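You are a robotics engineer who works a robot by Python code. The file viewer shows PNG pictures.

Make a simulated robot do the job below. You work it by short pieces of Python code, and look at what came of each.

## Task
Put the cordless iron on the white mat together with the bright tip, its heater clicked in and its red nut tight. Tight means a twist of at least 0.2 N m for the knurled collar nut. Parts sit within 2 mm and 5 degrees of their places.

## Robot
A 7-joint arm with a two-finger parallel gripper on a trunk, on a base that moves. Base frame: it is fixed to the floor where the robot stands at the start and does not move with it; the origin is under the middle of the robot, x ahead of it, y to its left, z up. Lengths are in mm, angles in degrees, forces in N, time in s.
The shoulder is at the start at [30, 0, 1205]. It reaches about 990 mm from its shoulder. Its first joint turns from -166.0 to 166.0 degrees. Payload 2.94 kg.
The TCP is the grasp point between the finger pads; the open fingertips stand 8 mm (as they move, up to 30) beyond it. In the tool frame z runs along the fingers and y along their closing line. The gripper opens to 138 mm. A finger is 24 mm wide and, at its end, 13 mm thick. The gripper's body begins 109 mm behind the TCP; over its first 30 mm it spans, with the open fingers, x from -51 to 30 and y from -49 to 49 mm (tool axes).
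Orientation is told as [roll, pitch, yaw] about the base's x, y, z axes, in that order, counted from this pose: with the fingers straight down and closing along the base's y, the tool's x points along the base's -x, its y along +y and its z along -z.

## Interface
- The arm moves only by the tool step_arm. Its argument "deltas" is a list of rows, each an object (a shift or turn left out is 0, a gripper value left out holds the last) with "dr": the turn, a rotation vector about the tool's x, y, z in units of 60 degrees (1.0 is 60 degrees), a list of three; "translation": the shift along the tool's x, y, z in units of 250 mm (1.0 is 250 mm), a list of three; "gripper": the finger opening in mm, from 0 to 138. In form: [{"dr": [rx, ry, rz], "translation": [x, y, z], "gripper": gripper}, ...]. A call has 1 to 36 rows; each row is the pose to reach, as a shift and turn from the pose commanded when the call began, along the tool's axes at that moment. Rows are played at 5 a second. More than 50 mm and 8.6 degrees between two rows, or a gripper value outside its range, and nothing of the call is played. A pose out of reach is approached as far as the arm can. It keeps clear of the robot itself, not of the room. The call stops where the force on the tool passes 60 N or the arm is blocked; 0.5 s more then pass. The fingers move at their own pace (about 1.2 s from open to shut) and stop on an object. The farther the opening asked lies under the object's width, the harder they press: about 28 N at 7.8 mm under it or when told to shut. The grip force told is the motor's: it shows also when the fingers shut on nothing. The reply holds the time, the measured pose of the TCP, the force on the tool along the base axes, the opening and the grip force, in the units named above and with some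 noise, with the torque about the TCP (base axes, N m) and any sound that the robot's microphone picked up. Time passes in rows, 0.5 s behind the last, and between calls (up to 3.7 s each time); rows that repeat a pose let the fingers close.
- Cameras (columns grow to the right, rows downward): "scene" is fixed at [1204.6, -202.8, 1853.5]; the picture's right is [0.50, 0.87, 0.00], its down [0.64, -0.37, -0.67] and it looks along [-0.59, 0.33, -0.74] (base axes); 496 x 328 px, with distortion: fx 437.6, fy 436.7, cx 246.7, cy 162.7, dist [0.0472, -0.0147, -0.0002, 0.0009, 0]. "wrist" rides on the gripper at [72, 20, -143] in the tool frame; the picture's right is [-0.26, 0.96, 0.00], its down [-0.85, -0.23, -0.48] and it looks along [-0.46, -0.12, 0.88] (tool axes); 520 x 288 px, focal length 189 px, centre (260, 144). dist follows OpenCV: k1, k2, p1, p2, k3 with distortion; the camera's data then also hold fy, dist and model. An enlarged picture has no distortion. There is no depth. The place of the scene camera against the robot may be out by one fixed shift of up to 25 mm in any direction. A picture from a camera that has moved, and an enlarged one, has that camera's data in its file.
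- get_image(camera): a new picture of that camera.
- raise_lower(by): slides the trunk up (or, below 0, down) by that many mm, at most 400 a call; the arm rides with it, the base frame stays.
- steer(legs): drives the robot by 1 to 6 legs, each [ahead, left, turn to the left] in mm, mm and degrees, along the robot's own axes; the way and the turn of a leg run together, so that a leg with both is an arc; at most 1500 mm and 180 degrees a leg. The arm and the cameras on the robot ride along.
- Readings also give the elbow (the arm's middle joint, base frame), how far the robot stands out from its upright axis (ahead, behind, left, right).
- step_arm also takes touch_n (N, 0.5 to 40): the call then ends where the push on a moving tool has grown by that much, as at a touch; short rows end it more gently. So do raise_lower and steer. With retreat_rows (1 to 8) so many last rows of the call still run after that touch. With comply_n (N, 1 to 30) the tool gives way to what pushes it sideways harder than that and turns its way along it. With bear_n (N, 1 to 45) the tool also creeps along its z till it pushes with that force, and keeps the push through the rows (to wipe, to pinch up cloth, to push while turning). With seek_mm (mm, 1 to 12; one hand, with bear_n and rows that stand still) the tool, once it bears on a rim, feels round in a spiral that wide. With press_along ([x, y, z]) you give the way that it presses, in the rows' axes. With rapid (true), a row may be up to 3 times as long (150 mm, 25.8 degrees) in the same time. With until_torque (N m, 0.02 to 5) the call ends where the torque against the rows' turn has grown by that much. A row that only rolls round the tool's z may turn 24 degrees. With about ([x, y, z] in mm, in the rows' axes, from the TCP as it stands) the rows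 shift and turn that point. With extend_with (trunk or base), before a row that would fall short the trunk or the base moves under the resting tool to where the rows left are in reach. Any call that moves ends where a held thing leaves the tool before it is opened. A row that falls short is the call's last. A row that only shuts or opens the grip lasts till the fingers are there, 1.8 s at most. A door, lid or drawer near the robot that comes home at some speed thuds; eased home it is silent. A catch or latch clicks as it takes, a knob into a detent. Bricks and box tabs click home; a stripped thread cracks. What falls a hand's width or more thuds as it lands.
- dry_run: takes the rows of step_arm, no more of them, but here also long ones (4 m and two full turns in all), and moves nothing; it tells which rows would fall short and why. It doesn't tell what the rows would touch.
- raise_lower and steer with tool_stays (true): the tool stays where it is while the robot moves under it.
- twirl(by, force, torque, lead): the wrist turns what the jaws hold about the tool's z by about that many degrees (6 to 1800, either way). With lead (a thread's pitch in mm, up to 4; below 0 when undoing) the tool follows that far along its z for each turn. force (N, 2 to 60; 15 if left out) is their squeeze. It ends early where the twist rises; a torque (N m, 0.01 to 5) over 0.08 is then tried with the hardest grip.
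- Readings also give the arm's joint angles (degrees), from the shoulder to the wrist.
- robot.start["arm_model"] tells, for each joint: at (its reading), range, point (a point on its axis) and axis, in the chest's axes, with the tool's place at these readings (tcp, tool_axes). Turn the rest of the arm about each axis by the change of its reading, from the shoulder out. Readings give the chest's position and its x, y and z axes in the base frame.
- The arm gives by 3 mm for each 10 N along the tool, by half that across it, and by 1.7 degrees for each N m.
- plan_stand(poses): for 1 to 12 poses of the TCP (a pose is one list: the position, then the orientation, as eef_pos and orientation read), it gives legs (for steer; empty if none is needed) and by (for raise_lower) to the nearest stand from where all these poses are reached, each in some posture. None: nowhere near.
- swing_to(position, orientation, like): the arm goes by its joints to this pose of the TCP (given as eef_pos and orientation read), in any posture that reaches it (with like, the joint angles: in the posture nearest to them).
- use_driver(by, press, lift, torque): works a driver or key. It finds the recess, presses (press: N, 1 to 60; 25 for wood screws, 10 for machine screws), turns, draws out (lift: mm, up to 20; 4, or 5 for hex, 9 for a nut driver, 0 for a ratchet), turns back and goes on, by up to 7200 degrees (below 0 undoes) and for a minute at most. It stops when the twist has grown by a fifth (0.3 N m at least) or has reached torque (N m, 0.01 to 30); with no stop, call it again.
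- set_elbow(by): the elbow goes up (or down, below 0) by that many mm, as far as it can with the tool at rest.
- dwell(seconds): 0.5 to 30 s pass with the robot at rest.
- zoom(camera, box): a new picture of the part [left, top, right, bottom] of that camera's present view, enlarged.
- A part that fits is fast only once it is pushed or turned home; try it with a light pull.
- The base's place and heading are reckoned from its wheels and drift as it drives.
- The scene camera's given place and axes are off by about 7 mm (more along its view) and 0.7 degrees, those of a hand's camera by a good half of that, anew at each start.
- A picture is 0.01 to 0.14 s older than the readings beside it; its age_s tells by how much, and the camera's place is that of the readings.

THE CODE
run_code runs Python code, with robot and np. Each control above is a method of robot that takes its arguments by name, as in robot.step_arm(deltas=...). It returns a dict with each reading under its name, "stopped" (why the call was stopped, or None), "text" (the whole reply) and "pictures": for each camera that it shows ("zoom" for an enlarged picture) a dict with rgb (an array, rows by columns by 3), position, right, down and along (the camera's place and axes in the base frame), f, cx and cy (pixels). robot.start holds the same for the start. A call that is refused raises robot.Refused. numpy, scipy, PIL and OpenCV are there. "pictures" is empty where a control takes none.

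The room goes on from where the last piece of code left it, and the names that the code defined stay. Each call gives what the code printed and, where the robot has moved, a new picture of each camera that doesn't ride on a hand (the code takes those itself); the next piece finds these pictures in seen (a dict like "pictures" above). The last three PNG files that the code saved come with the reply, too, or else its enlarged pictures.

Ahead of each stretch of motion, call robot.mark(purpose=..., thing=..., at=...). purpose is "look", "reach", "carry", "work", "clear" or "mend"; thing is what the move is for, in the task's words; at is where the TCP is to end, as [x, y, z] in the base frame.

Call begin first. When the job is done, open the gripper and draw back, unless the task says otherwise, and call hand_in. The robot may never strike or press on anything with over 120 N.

Request:
begin()

```text
The code runs in /workdir/runs/start0.
t: 0.0
eef_pos: [350.9, 336.1, 1128.6]
orientation: [-0.1, -0.1, 0.0]
ft_force: [-0.6, -0.6, 0.3]
ft_torque: [-0.01, 0.01, -0.02]
gripper_width: 137.9
finger_force: 0.0
joint angles: [-44.6, 17.6, 2.2, 101.1, -0.7, 61.3, 47.0]
elbow: [129.0, 100.0, 1537.9]
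trunk travel left (down, up): [-425.0, 29.0]
robot x, y, heading: [-0.1, -2.5, -0.1]
stands out: [401.0, 283.0, 430.0, 283.0]
chest position: [0.1, -0.1, 1205.8]
chest axes: [[1.0, 0.0, 0.0], [0.0, 1.0, 0.0], [0.0, 0.0, 1.0]]
at 0 s; pictures: scene
```

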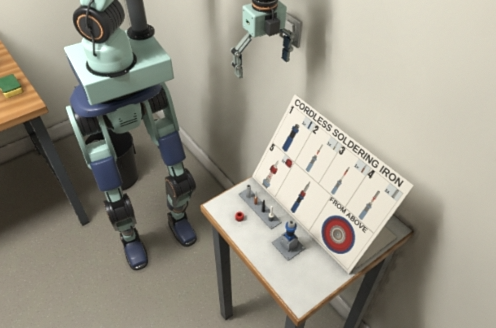

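```python
from PIL import Image
import json
print({k:v for k,v in robot.start.items() if k not in('pictures','text')})
p=robot.start['pictures']['scene']
print({k:v for k,v in p.items() if k!='rgb'})
a=robot.zoom(camera='scene',box=[240,85,420,280])
print(a['text'])
b=robot.zoom(camera='scene',box=[220,175,320,270])
c=robot.get_image(camera='wrist')
Image.fromarray(a['pictures']['zoom']['rgb']).save('a.png')
Image.fromarray(b['pictures']['zoom']['rgb']).save('b.png')
Image.fromarray(c['pictures']['wrist']['rgb']).save('c.png')
print({k:v for k,v in b['pictures']['zoom'].items() if k!='rgb'},b['pictures']['zoom']['rgb'].shape)
```

```text
{'stopped': None, 't': 0.0, 'eef_pos': [350.9, 336.1, 1128.6], 'orientation': [-0.1, -0.1, 0.0], 'ft_force': [-0.6, -0.6, 0.3], 'ft_torque': [-0.01, 0.01, -0.02], 'gripper_width': 137.9, 'finger_force': 0.0, 'joint angles': [-44.6, 17.6, 2.2, 101.1, -0.7, 61.3, 47.0], 'elbow': [129.0, 100.0, 1537.9], 'trunk travel left (down, up)': [-425.0, 29.0], 'robot x, y, heading': [-0.1, -2.5, -0.1], 'stands out': [401.0, 283.0, 430.0, 283.0], 'chest position': [0.1, -0.1, 1205.8], 'chest axes': [[1.0, 0.0, 0.0], [0.0, 1.0, 0.0], [0.0, 0.0, 1.0]], 'arm_model': {'at': [-44.62, 17.56, 2.16, 101.11, -0.74, 61.34, 47.04], 'range': [[-164.0, 164.0], [-84.0, 118.0], [-147.0, 147.0], [2.0, 147.0], [-164.0, 164.0], [-115.0, 115.0], [-172.0, 172.0]], 'point': [[30.0, 0.0, -140.0], [30.0, 0.0, 0.0], [53.2, 22.9, 103.0], [129.6, 100.1, 332.9], [208.1, 183.7, 309.2], [350.4, 336.6, 195.0], [350.5, 336.6, 125.0]], 'axis': [[0.0, 0.0, -1.0], [-0.7024, 0.7118, 0.0], [0.2148, 0.212, 0.9534], [-0.7275, 0.686, 0.0114], [0.598, 0.6421, -0.4796], [-0.7318, 0.6816, 0.0], [0.0, 0.0001, -1.0]], 'slides': [False, False, False, False, False, False, False], 'tcp': [350.5,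 336.6, -77.0], 'tool_axes': [[-1.0, 0.0001, 0.0], [0.0001, 1.0, 0.0001], [0.0, 0.0001, -1.0]]}}
{'position': array([1204.6, -202.8, 1853.5]), 'right': array([0.4965, 0.868 , 0.    ]), 'down': array([ 0.641 , -0.3667, -0.6743]), 'along': array([-0.5853,  0.3348, -0.7385]), 'f': 437.6, 'cx': 246.7, 'cy': 162.7, 'fy': 436.7, 'dist': array([ 0.0472, -0.0147, -0.0002,  0.0009,  0.    ]), 'model': 'radial', 'age_s': 0.106}
1.66 times; it has an f, cx and cy of its own
{'position': array([1204.6, -202.8, 1853.5]), 'right': array([0.4965, 0.868 , 0.    ]), 'down': array([ 0.641 , -0.3667, -0.6743]), 'along': array([-0.5853,  0.3348, -0.7385]), 'f': 1495.1, 'cx': 168.6, 'cy': -42.3, 'age_s': 0.106} (324, 496, 3)
at 0 s; pictures: a.png, b.png, c.png
```

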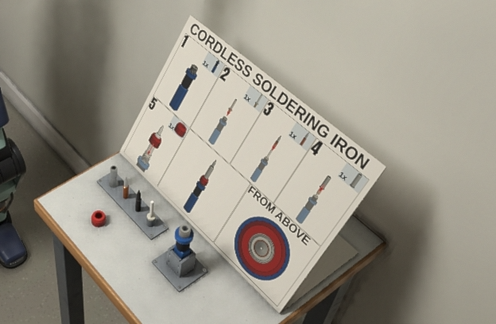

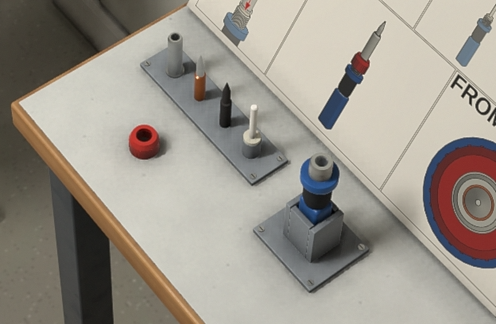

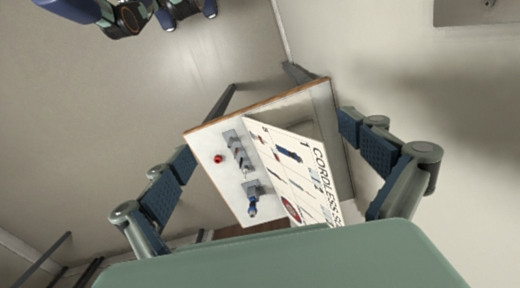

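```python
def Z(box,name,cam='scene',s=2):
    r=robot.zoom(camera=cam,box=box); p=r['pictures']['zoom']
    im=Image.fromarray(p['rgb']); im=im.resize((im.width*s,im.height*s),Image.BICUBIC); im.save(name); return p
p1=Z([270,105,345,170],'a.png')
p2=Z([320,140,400,225],'b.png')
p3=Z([250,140,330,220],'c.png')
```

```text
at 0 s; pictures: a.png, b.png, c.png
```

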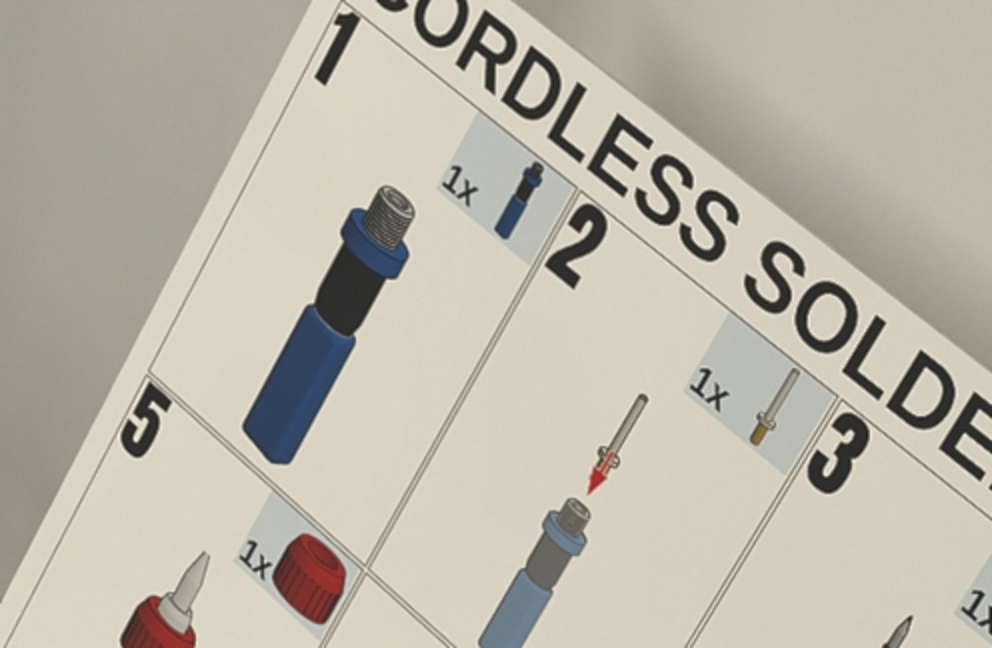

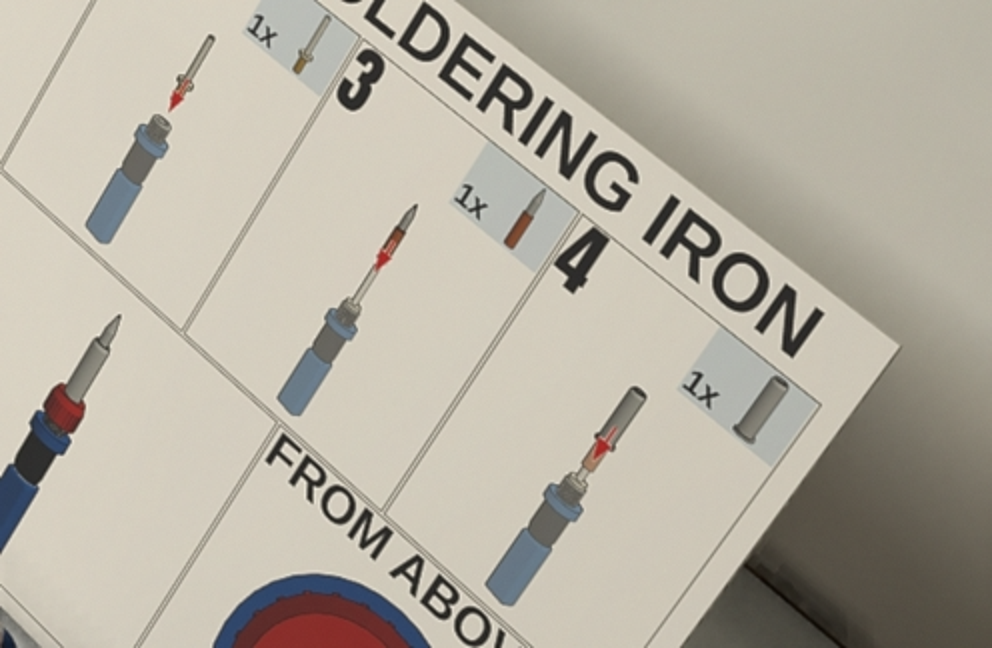

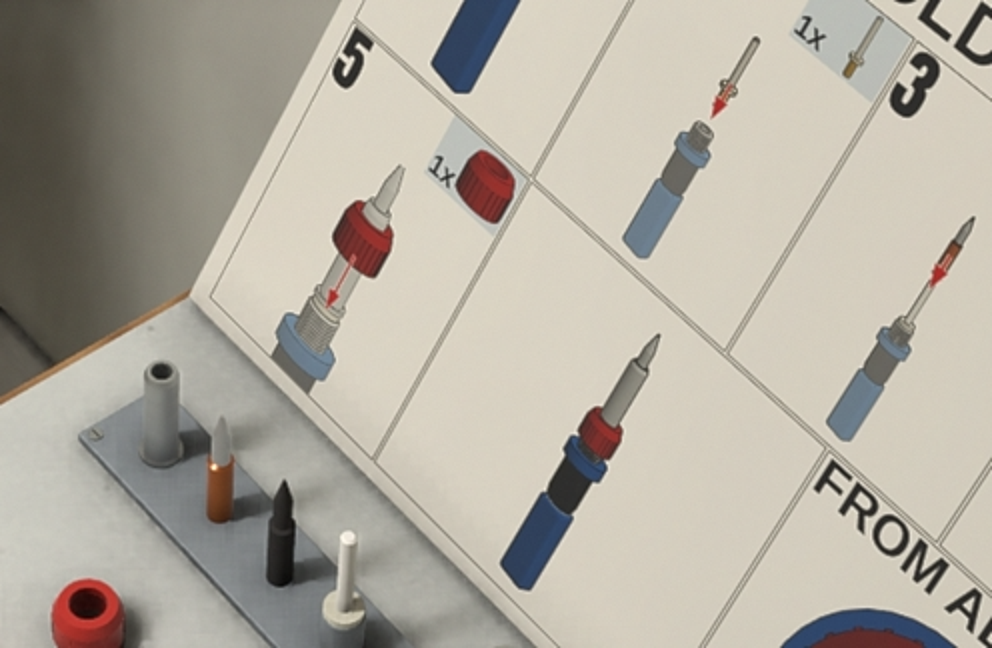

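```python
q1=Z([232,180,287,235],'a.png')
q2=Z([262,210,317,265],'b.png')
q3=Z([310,200,370,262],'c.png')
for q in(q1,q2):print(q['f'],q['cx'],q['cy'],q['rgb'].shape)
```

```text
2577.8 172.5 -102.0 (324, 496, 3)
2585.5 -4.5 -279.8 (324, 496, 3)
at 0 s; pictures: a.png, b.png, c.png
```

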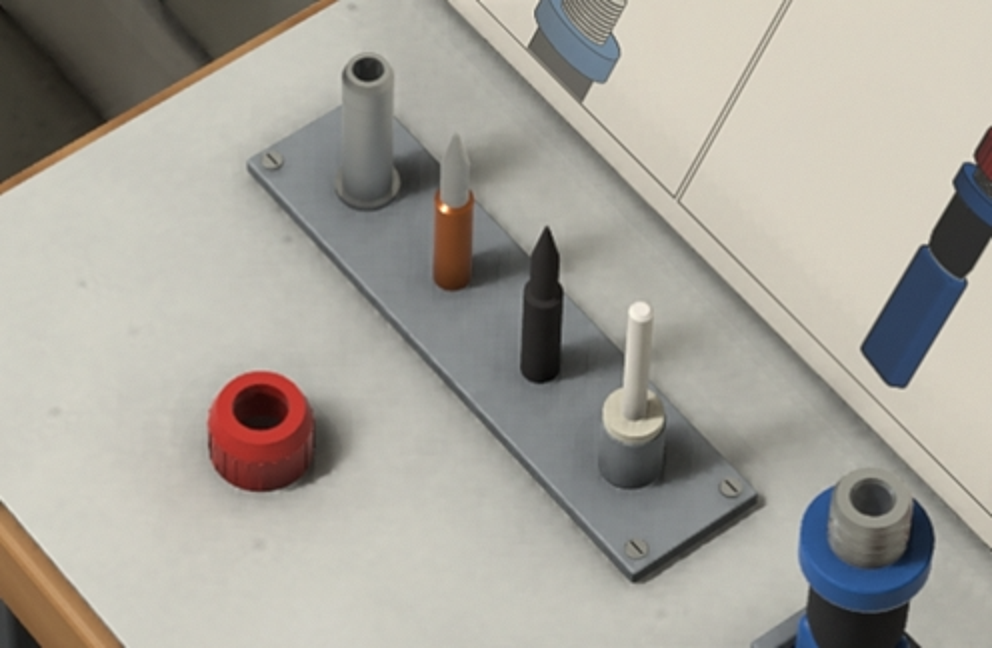

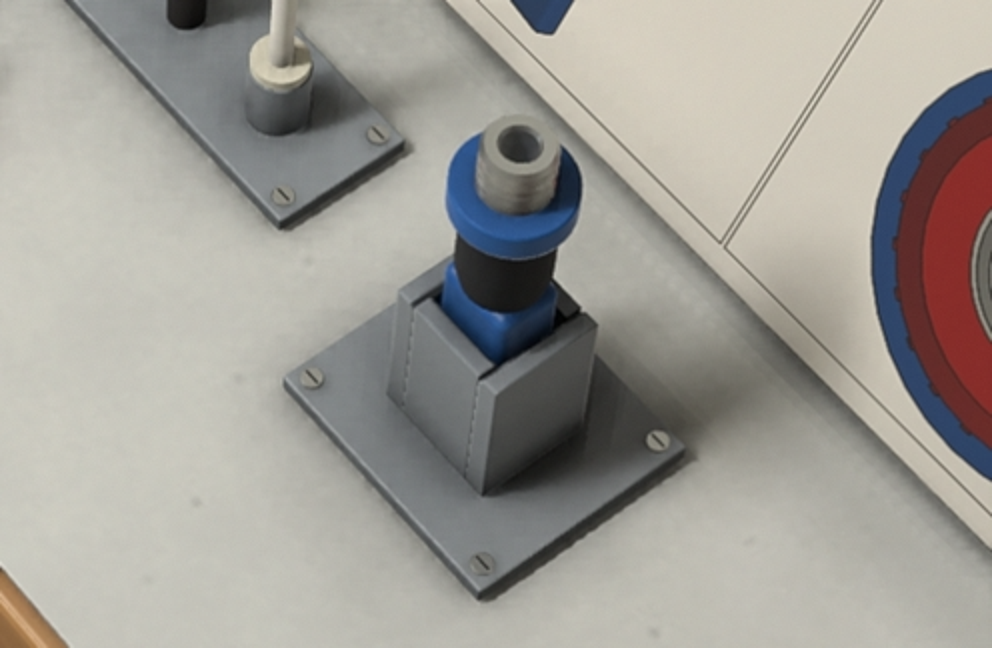

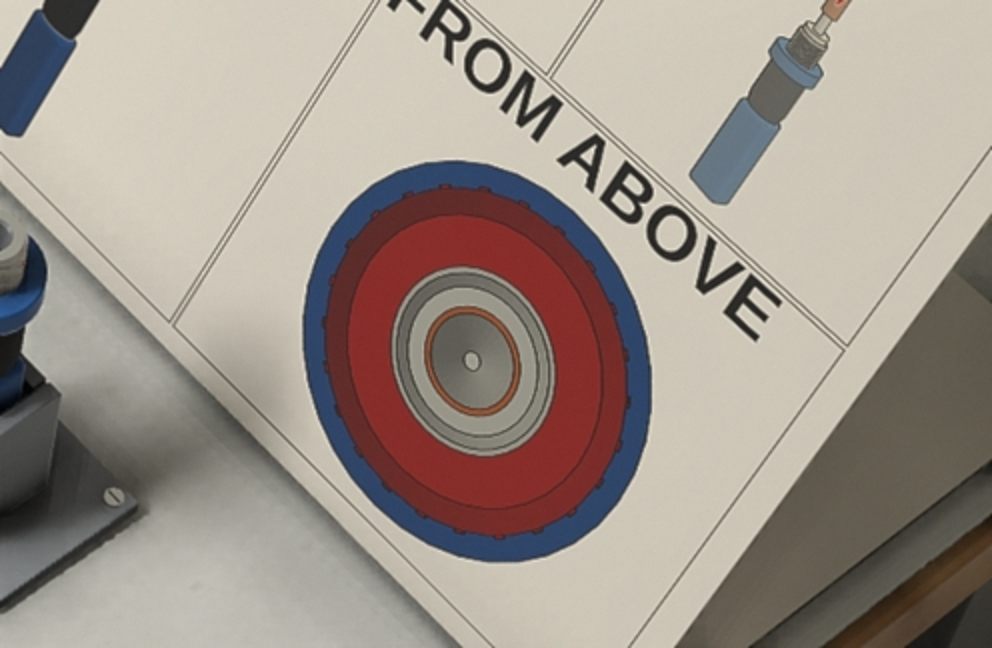

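```python
w0=Z([200,120,290,170],'a.png','wrist')
w1=Z([205,170,295,222],'b.png','wrist')
for q in(w0,w1):print({k:v for k,v in q.items() if k!='rgb'},q['rgb'].shape)
w2=Z([170,65,370,235],'c.png','wrist')
```

```text
{'position': array([ 276.8,  356.2, 1269.8]), 'right': array([0.2608, 0.9653, 0.    ]), 'down': array([ 0.85  , -0.2296,  0.474 ]), 'along': array([ 0.4576, -0.1235, -0.8805]), 'f': 1088.8, 'cx': 346.4, 'cy': 138.2, 'age_s': 0.109} (288, 520, 3)
{'position': array([ 276.8,  356.2, 1269.8]), 'right': array([0.2608, 0.9653, 0.    ]), 'down': array([ 0.85  , -0.2296,  0.474 ]), 'along': array([ 0.4576, -0.1235, -0.8805]), 'f': 1046.9, 'cx': 315.4, 'cy': -144.0, 'age_s': 0.109} (288, 520, 3)
at 0 s; pictures: a.png, b.png, c.png
```

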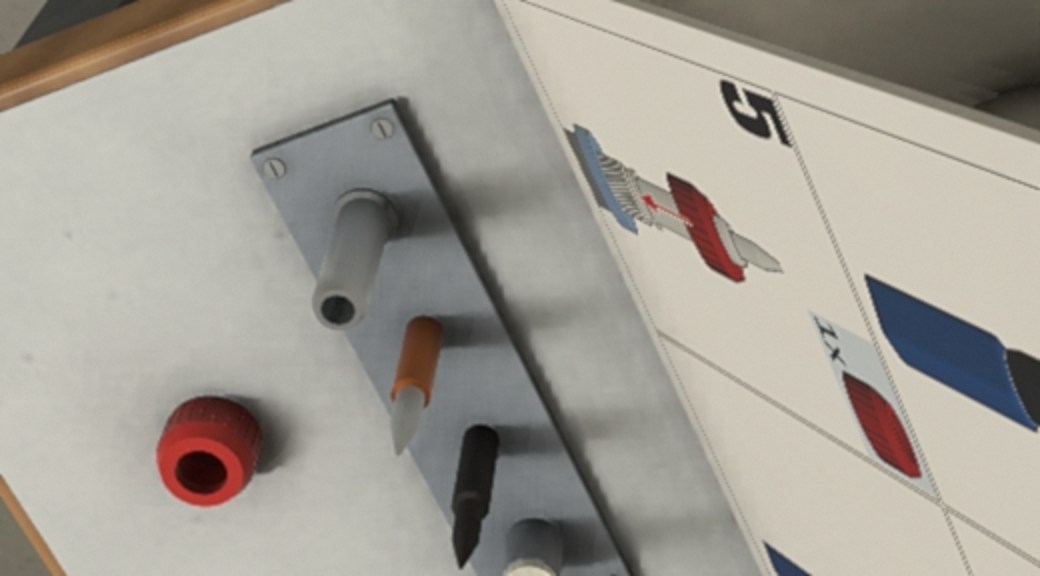

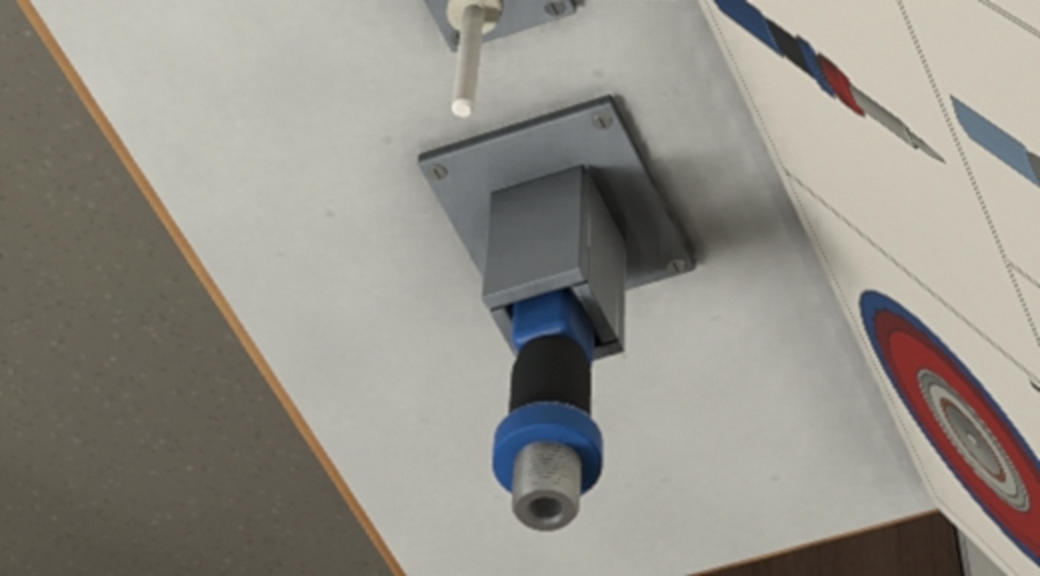

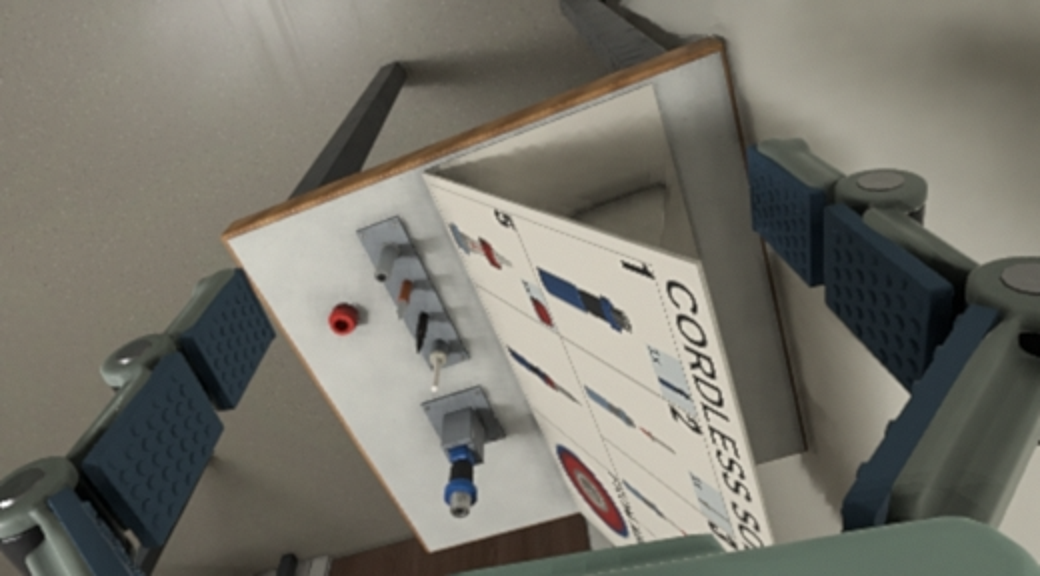

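```python
def ray(p,u,v,s=2):
    u=u/s;v=v/s
    d=np.array(p['along'])+np.array(p['right'])*(u-p['cx'])/p['f']+np.array(p['down'])*(v-p['cy'])/p.get('fy',p['f'])
    return np.array(p['position'],float),d/np.linalg.norm(d)
def tri(rs):
    A=np.zeros((3,3));b=np.zeros(3)
    for o,d in rs:
        M=np.eye(3)-np.outer(d,d);A+=M;b+=M@o
    x=np.linalg.solve(A,b)
    return x,[round(float(np.linalg.norm(np.cross(x-o,d))),2) for o,d in rs]
def proj(p,X,s=2):
    d=np.array(X,float)-p['position'];z=d@p['along']
    return np.array([(p['cx']+p['f']*(d@p['right'])/z)*s,(p['cy']+p.get('fy',p['f'])*(d@p['down'])/z)*s])
def onz(p,u,v,z,s=2):
    o,d=ray(p,u,v,s);return o+d*(z-o[2])/d[2]
obs={'sleeve_top':[(q1,367,68),(w0,337,308)],
'tip_top':[(q1,456,134),(w0,399,454)],
'black_top':[(q1,548,227),(w0,461,568)],
'heater_top':[(q1,640,312),(w1,462,107)],
'nut_top':[(q1,261,407),(w0,201,472)],
'handle_top':[(q2,520,143),(w1,545,508)],
'rs1':[(q1,272,160),(w0,274,168)],
'rs3':[(q1,730,487),(w1,555,8)],
'ss1':[(q2,311,378),(w1,438,172)],
'ss3':[(q2,657,440),(w1,677,266)],
}
P0={}
for k,o in obs.items():
    x,e=tri([ray(*a) for a in o]);P0[k]=x;print(k,x.round(1),e)
sc=robot.start['pictures']['scene']
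for nm,a,b in [('boardTL',(sc,295.5*2,95*2),(w2,697,260)),('boardBL',(p3,190,298),(w2,425,173)),('tableFL',(sc,201*2,207*2),(w2,223,238))]:
    print(nm,tri([ray(*a),ray(*b)]))
```

```text
sleeve_top [486.3 215.6 840.6] [0.93, 0.93]
tip_top [521.9 220.  849.9] [0.38, 0.38]
black_top [557.1 224.3 849. ] [0.53, 0.53]
heater_top [592.2 228.1 852.6] [1.08, 1.08]
nut_top [541.  153.7 803. ] [0.88, 0.88]
handle_top [688.2 225.2 897.2] [2.7, 2.7]
rs1 [468.2 198.2 794. ] [1.52, 1.52]
rs3 [611.7 245.1 791.4] [1.31, 1.31]
ss1 [661.8 194.4 788.8] [1.25, 1.25]
ss3 [716.7 254.8 789. ] [2.8, 2.8]
boardTL (array([ 409.94372344,  408.88581937, 1052.62274725]), [4.6, 4.6])
boardBL (array([428.8017458 , 263.5753574 , 795.76693931]), [2.26, 2.26])
tableFL (array([444.59905437,  75.43890905, 778.00613005]), [3.38, 3.38])
at 0 s; pictures: none, as the robot has not moved
```

```python
from scipy.spatial.transform import Rotation as Rot
R0=np.diag([-1.,1,-1])
def Rof(o): return Rot.from_euler('xyz',o,degrees=True).as_matrix()@R0
def row(pc,Rc,p,R,g=None):
    d={'translation':(Rc.T@(np.array(p,float)-pc)/250).tolist(),'dr':(Rot.from_matrix(Rc.T@R).as_rotvec(degrees=True)/60).tolist()}
    if g is not None:d['gripper']=float(g)
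    return d
pc=np.array(robot.start['eef_pos']);Rc=Rof(robot.start['orientation'])
poses=[[592,228,870,0,0,7],[688,225,925,0,0,7],[688,225,1070,0,0,7],[486,215,850,0,0,7],[541,154,820,0,0,7],[688,225,925,0,0,90],[688,225,925,0,0,-70]]
print(robot.plan_stand(poses=poses)['text'])
print(robot.dry_run(deltas=[row(pc,Rc,p[:3],Rof(p[3:])) for p in poses])['text'])
g0=Z([222,0,312,85],'a.png')
print(Rc.T@(w0['position']-pc), Rc.T@w0['along'],Rc.T@w0['right'],Rc.T@w0['down'])
for nm,p,u,v in[('heater flange top',q1,633,413),('heater tube base',q1,631,465),('tip shoulder',q1,454,199),('tip base',q1,452,275),('sleeve base',q1,367,185)]:
    k={'h':'heater_top','t':'tip_top','s':'sleeve_top'}[nm[0]]
    X=P0[k];zs=np.arange(770,860,.1);e=[np.linalg.norm(proj(p,[X[0],X[1],z])-[u,v]) for z in zs];print(nm,zs[np.argmin(e)].round(1),round(min(e),1))
```

```text
legs: [[150.0, 0.0, 0.0]]
by: 0.0
every row is in reach
[  73.85344677   19.85330367 -141.36397962] [-0.45606254 -0.12196166  0.88151153] [-0.2607996   0.96529932 -0.00122958] [-0.85082599 -0.23042435 -0.4721143 ]
heater flange top 811.3 4.5
heater tube base 789.2 6.1
tip shoulder 823.7 1.9
tip base 792.0 1.9
sleeve base 792.7 3.0
at 0 s; pictures: scene, a.png
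```

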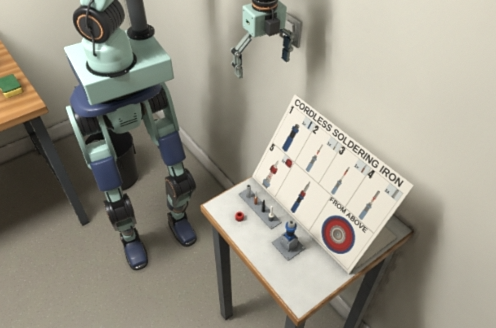

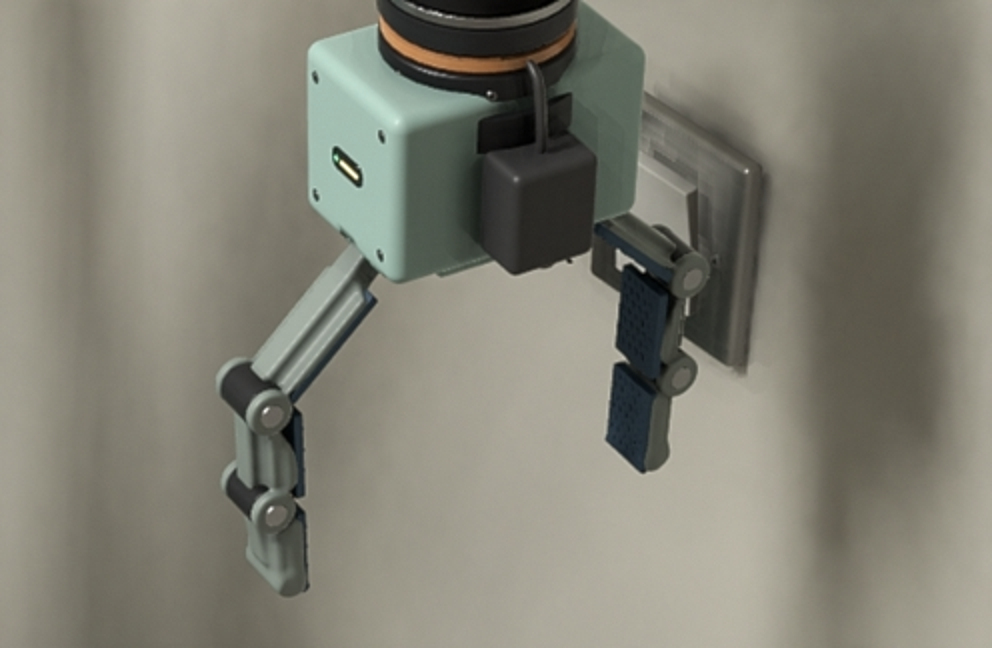

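```python
LOG=[];PICS={}
def show(r):
    global last
    last=r;LOG.append({k:v for k,v in r.items() if k not in('pictures',)})
    print(r['text'])
full0=robot.get_image(camera='wrist')['pictures']['wrist']
# finger pads at full opening, for hand-eye
fL0=Z([130,135,230,235],'fL0.png','wrist');fR0=Z([325,95,425,195],'fR0.png','wrist')
robot.mark(purpose='reach',thing='heater',at=[471,336,1128])
r=robot.steer(legs=[[120,0,0]]);show(r)
c=robot.get_image(camera='wrist')['pictures']['wrist']
Image.fromarray(c['rgb']).resize((1040,576),Image.BICUBIC).save('c.png')
```

```text
t: 1.5
eef_pos: [469.0, 335.9, 1128.3]
orientation: [-0.1, -0.1, -0.1]
ft_force: [0.5, 0.1, -0.2]
ft_torque: [-0.01, 0.03, 0.04]
gripper_width: 137.9
finger_force: 0.0
joint angles: [-44.6, 17.6, 2.2, 101.1, -0.7, 61.3, 47.0]
elbow: [248.0, 99.5, 1538.5]
trunk travel left (down, up): [-425.0, 29.0]
robot x, y, heading: [120.2, -1.6, -0.1]
stands out: [402.0, 283.0, 430.0, 283.0]
chest position: [119.0, 0.5, 1204.6]
chest axes: [[1.0, -0.0008, -0.0004], [0.0008, 1.0, 0.0], [0.0004, 0.0, 1.0]]
at 1 s; pictures: scene, fL0.png, fR0.png, c.png
```

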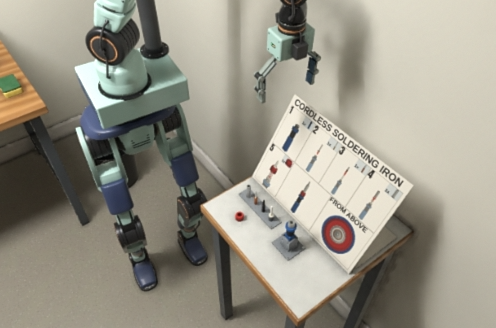

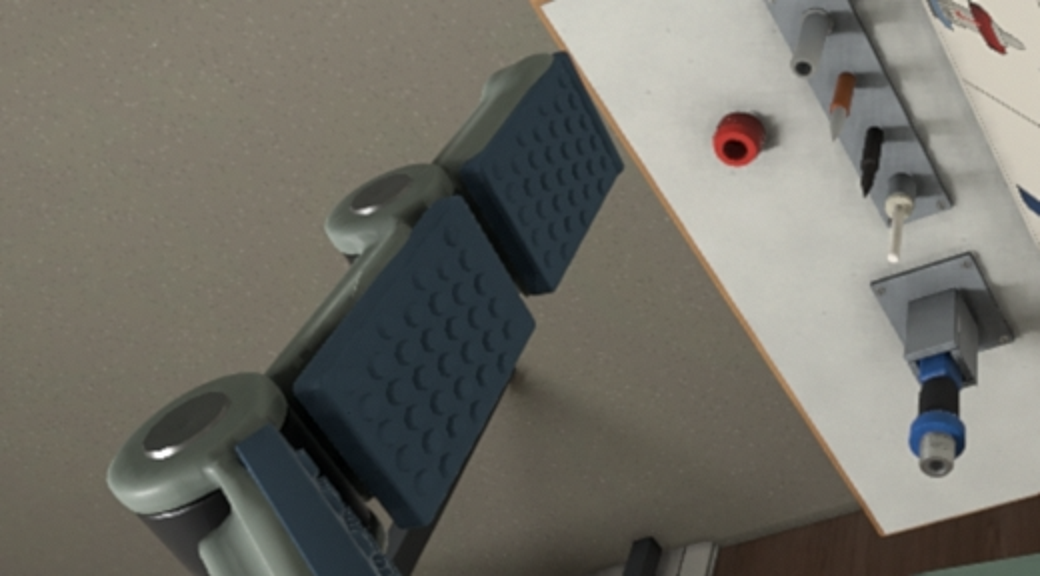

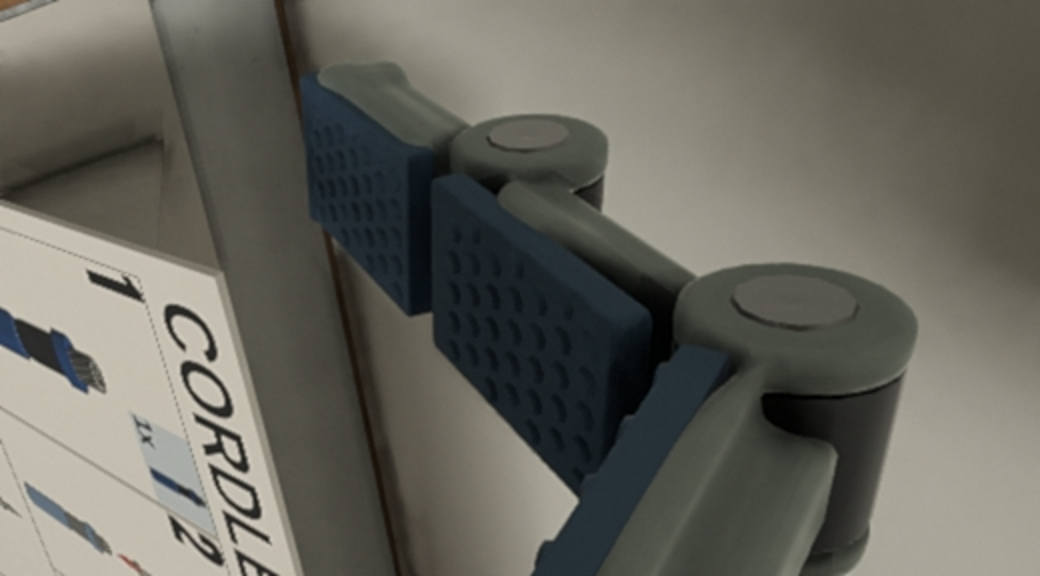

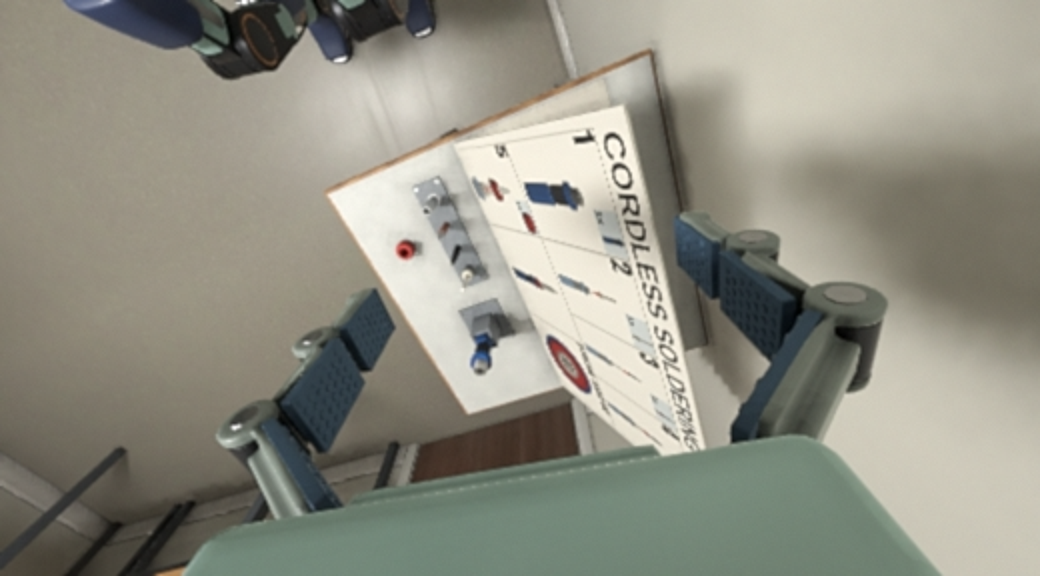

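```python
def ZC(X,name,cam='wrist',w=None,s=2):
    f=robot.get_image(camera=cam)['pictures'][cam]
    u,v=proj(f,X,1)
    H,W=f['rgb'].shape[:2]
    if cam=='scene':
        xn=(u-f['cx'])/f['f'];yn=(v-f['cy'])/f['fy'];r2=xn*xn+yn*yn;k=1+f['dist'][0]*r2+f['dist'][1]*r2*r2
        u=f['cx']+f['f']*xn*k;v=f['cy']+f['fy']*yn*k
    w=w or W/6.0;h=w*H/W
    l=min(max(u-w/2,0),W-w);t=min(max(v-h/2,0),H-h)
    p=Z([float(l),float(t),float(l+w),float(t+h)],name+'.png',cam,s);PICS[name]=p
    return p
def meta(p): print(np.round(p['position'],2),np.round(p['along'],4),p['f'],p['cx'],p['cy'])
a1=ZC([535,205,815],'a1',w=110);a2=ZC([680,225,845],'a2',w=100)
meta(a1);meta(a2)
for i in range(5):
    g=robot.get_image(camera='wrist');print(g['pictures']['wrist']['position'],g['pictures']['wrist']['along'],[ (k,g[k]) for k in g if k in('eef_pos','orientation','t')])
print(g.keys(),g['text'])
```

```text
[ 396.6  354.6 1271.2] [ 0.4583 -0.1228 -0.8803] 893.6 461.4 262.4
[ 396.6  354.6 1271.2] [ 0.4583 -0.1228 -0.8803] 982.7 357.2 14.6
[ 396.6  354.6 1271.2] [ 0.4583 -0.1228 -0.8803] []
[ 396.6  354.6 1271.2] [ 0.4583 -0.1228 -0.8803] []
[ 396.6  354.6 1271.2] [ 0.4583 -0.1228 -0.8803] []
[ 396.6  354.6 1271.2] [ 0.4583 -0.1228 -0.8803] []
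[ 396.6  354.6 1271.2] [ 0.4583 -0.1228 -0.8803] []
dict_keys(['stopped', 'text', 'taken', 'pictures']) taken
at 1 s; pictures: a1.png, a2.png
```

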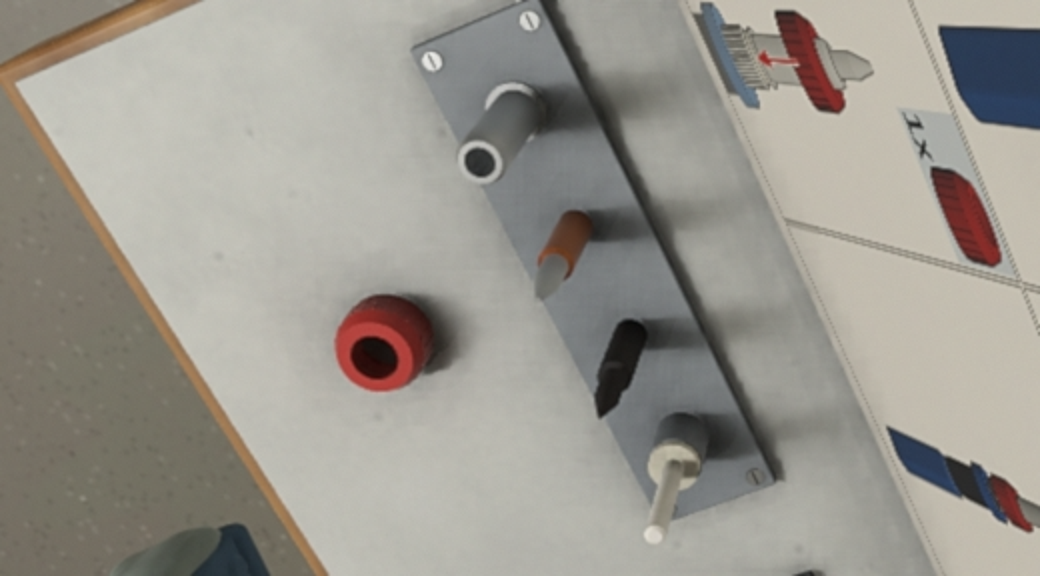

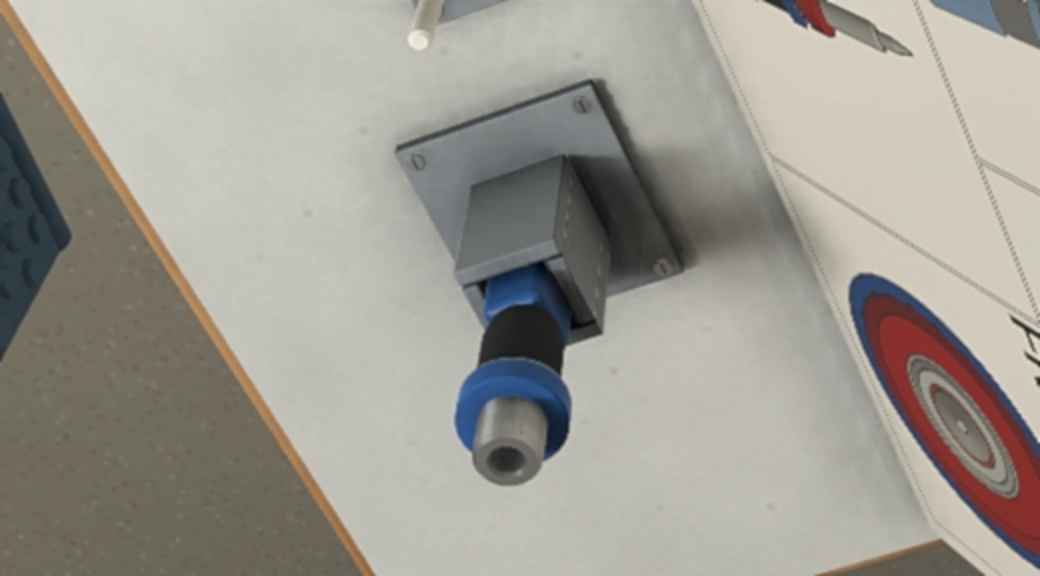

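```python
from scipy.spatial.transform import Slerp
from scipy.interpolate import PchipInterpolator
class S: pass
S.p=np.array([470.0,336.0,1128.1]);S.R=Rof([0,0,-0.1]);S.g=138.
def path(ways,R=None,g=None,vmax=32,gfrac=(0,1),n=None,rfrac=(0,1)):
    W=np.array([S.p]+[np.array(w,float) for w in ways])
    d=np.r_[0,np.cumsum(np.maximum(np.linalg.norm(np.diff(W,axis=0),axis=1),1e-6))]
    f=PchipInterpolator(d/d[-1],W) if len(W)>2 else (lambda s:W[0]+(W[1]-W[0])*s)
    R=S.R if R is None else R
    ang=np.linalg.norm(Rot.from_matrix(S.R.T@R).as_rotvec(degrees=True))
    n=n or max(2,int(np.ceil(1.5*d[-1]/vmax)),int(np.ceil(1.5*ang/7.5/(rfrac[1]-rfrac[0]))))
    sl=Slerp([0,1],Rot.from_matrix([S.R,R]));out=[]
    for i in range(1,n+1):
        t=i/n;s=t*t*(3-2*t)
        gg=None if g is None else S.g+(g-S.g)*float(np.clip((t-gfrac[0])/(gfrac[1]-gfrac[0]),0,1))
        out.append((np.array(f(s)),sl(float(np.clip((s-rfrac[0])/(rfrac[1]-rfrac[0]),0,1))).as_matrix(),gg))
    return out
def play(ps,**kw):
    rows=[row(S.p,S.R,p,R,g) for p,R,g in ps]
    r=robot.step_arm(deltas=rows,**kw)
    gs=[g for _,_,g in ps if g is not None]
    if gs:S.g=gs[-1]
    if r['stopped'] is None and 'bear_n' not in kw and 'comply_n' not in kw: S.p,S.R=ps[-1][0].copy(),ps[-1][1].copy()
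    else: S.p=np.array(r['eef_pos'],float);S.R=ps[-1][1].copy()
    global last
    last=r;LOG.append({k:v for k,v in r.items() if k!='pictures'})
    print('cmd',S.p.round(2),'| stopped',r['stopped']);print({k:r[k] for k in r if k not in('pictures','text','elbow','stands out','chest axes','stopped')})
    return r
YAW=6.8;RV=Rof([0,0,YAW])
robot.mark(purpose='reach',thing='heater',at=[560,232,985])
r=play(path([[560,232,985]],RV,30));print(r['text'])
b1=ZC([535,205,815],'b1',w=170);b2=ZC([685,225,850],'b2',w=130)
c=robot.get_image(camera='wrist')['pictures']['wrist'];PICS['bf']=c
Image.fromarray(c['rgb']).resize((1040,576),Image.BICUBIC).save('c.png');meta(b1)
```

```text
cmd [560. 232. 985.] | stopped None
{'t': 3.9, 'eef_pos': [558.5, 232.3, 984.2], 'orientation': [0.2, -0.2, 6.6], 'ft_force': [-0.6, 0.5, -0.6], 'ft_torque': [0.02, 0.0, 0.01], 'gripper_width': 30.1, 'finger_force': 0.0, 'joint angles': [-29.2, 30.8, 0.5, 107.9, -0.3, 41.0, 23.1], "joints allow a turn about the tool's z of": [200.0, -240.0], 'trunk travel left (down, up)': [-425.0, 29.0], 'robot x, y, heading': [116.9, -0.9, -0.0], 'chest position': [119.2, 0.4, 1204.6]}
t: 3.9
eef_pos: [558.5, 232.3, 984.2]
orientation: [0.2, -0.2, 6.6]
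ft_force: [-0.6, 0.5, -0.6]
ft_torque: [0.02, 0.0, 0.01]
gripper_width: 30.1
finger_force: 0.0
joint angles: [-29.2, 30.8, 0.5, 107.9, -0.3, 41.0, 23.1]
elbow: [335.1, 103.9, 1495.6]
joints allow a turn about the tool's z of: [200.0, -240.0]
trunk travel left (down, up): [-425.0, 29.0]
robot x, y, heading: [116.9, -0.9, -0.0]
stands out: [492.0, 283.0, 283.0, 283.0]
chest position: [119.2, 0.4, 1204.6]
chest axes: [[1.0, -0.0008, 0.0001], [0.0008, 1.0, 0.0], [-0.0001, 0.0, 1.0]]
[ 482.5  241.8 1125.8] [ 0.474  -0.0673 -0.8779] 578.2 317.5 333.5
at 4 s; pictures: scene, b1.png, b2.png, c.png
```

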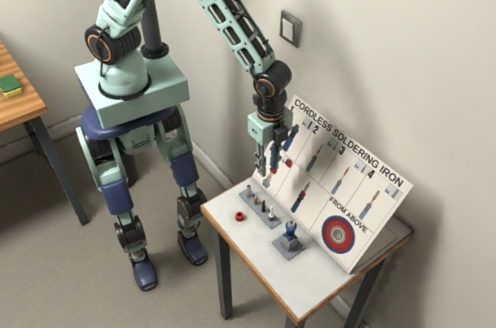

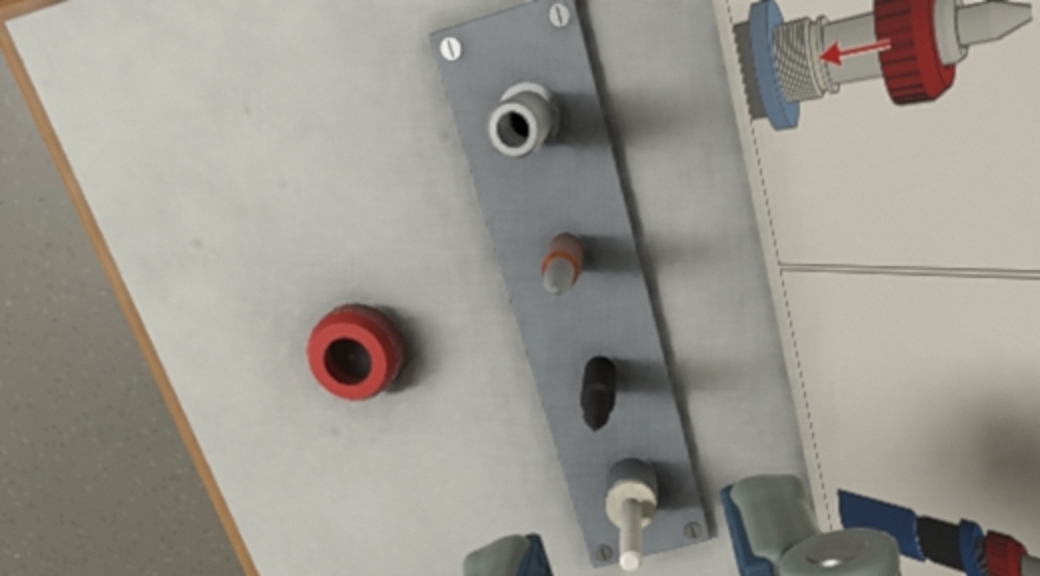

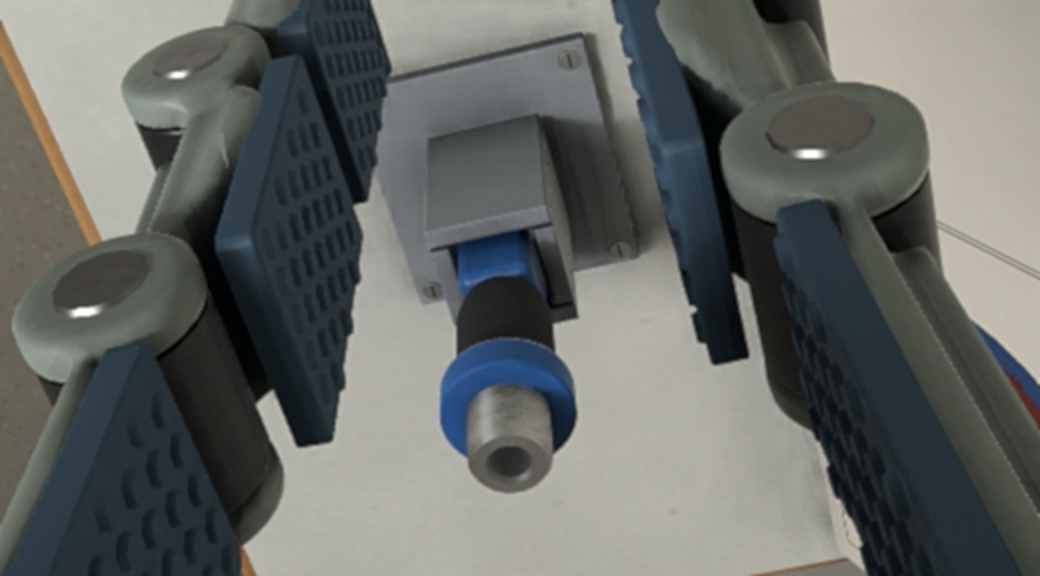

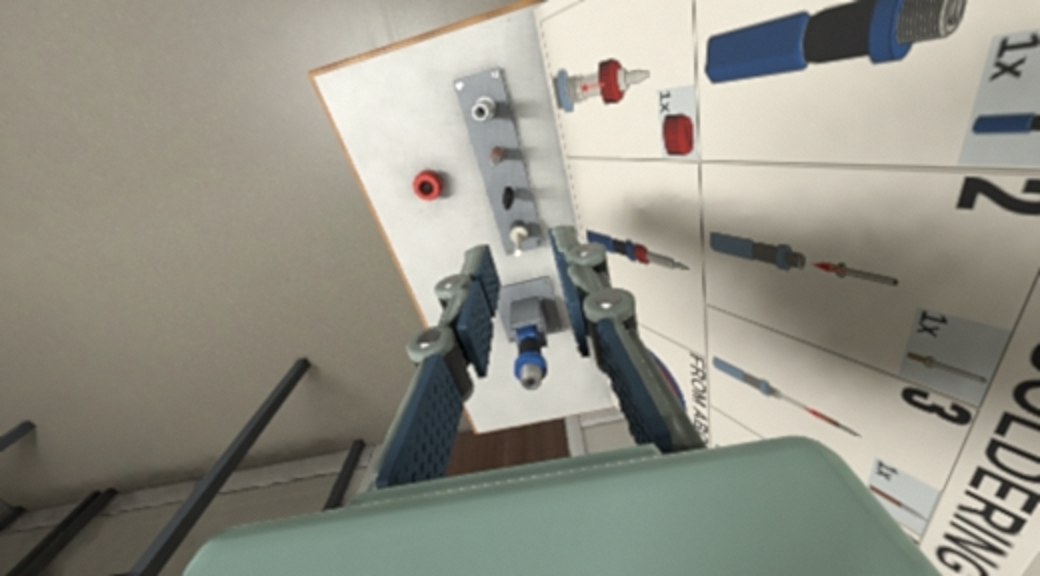

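```python
b3=Z([215,105,315,160],'b3.png','wrist');PICS['b3']=b3
b4=ZC([560,232,975],'b4','scene')
b5=ZC([592,228,830],'b5')
rd_b=last
```

```text
at 4 s; pictures: b3.png, b4.png, b5.png
```

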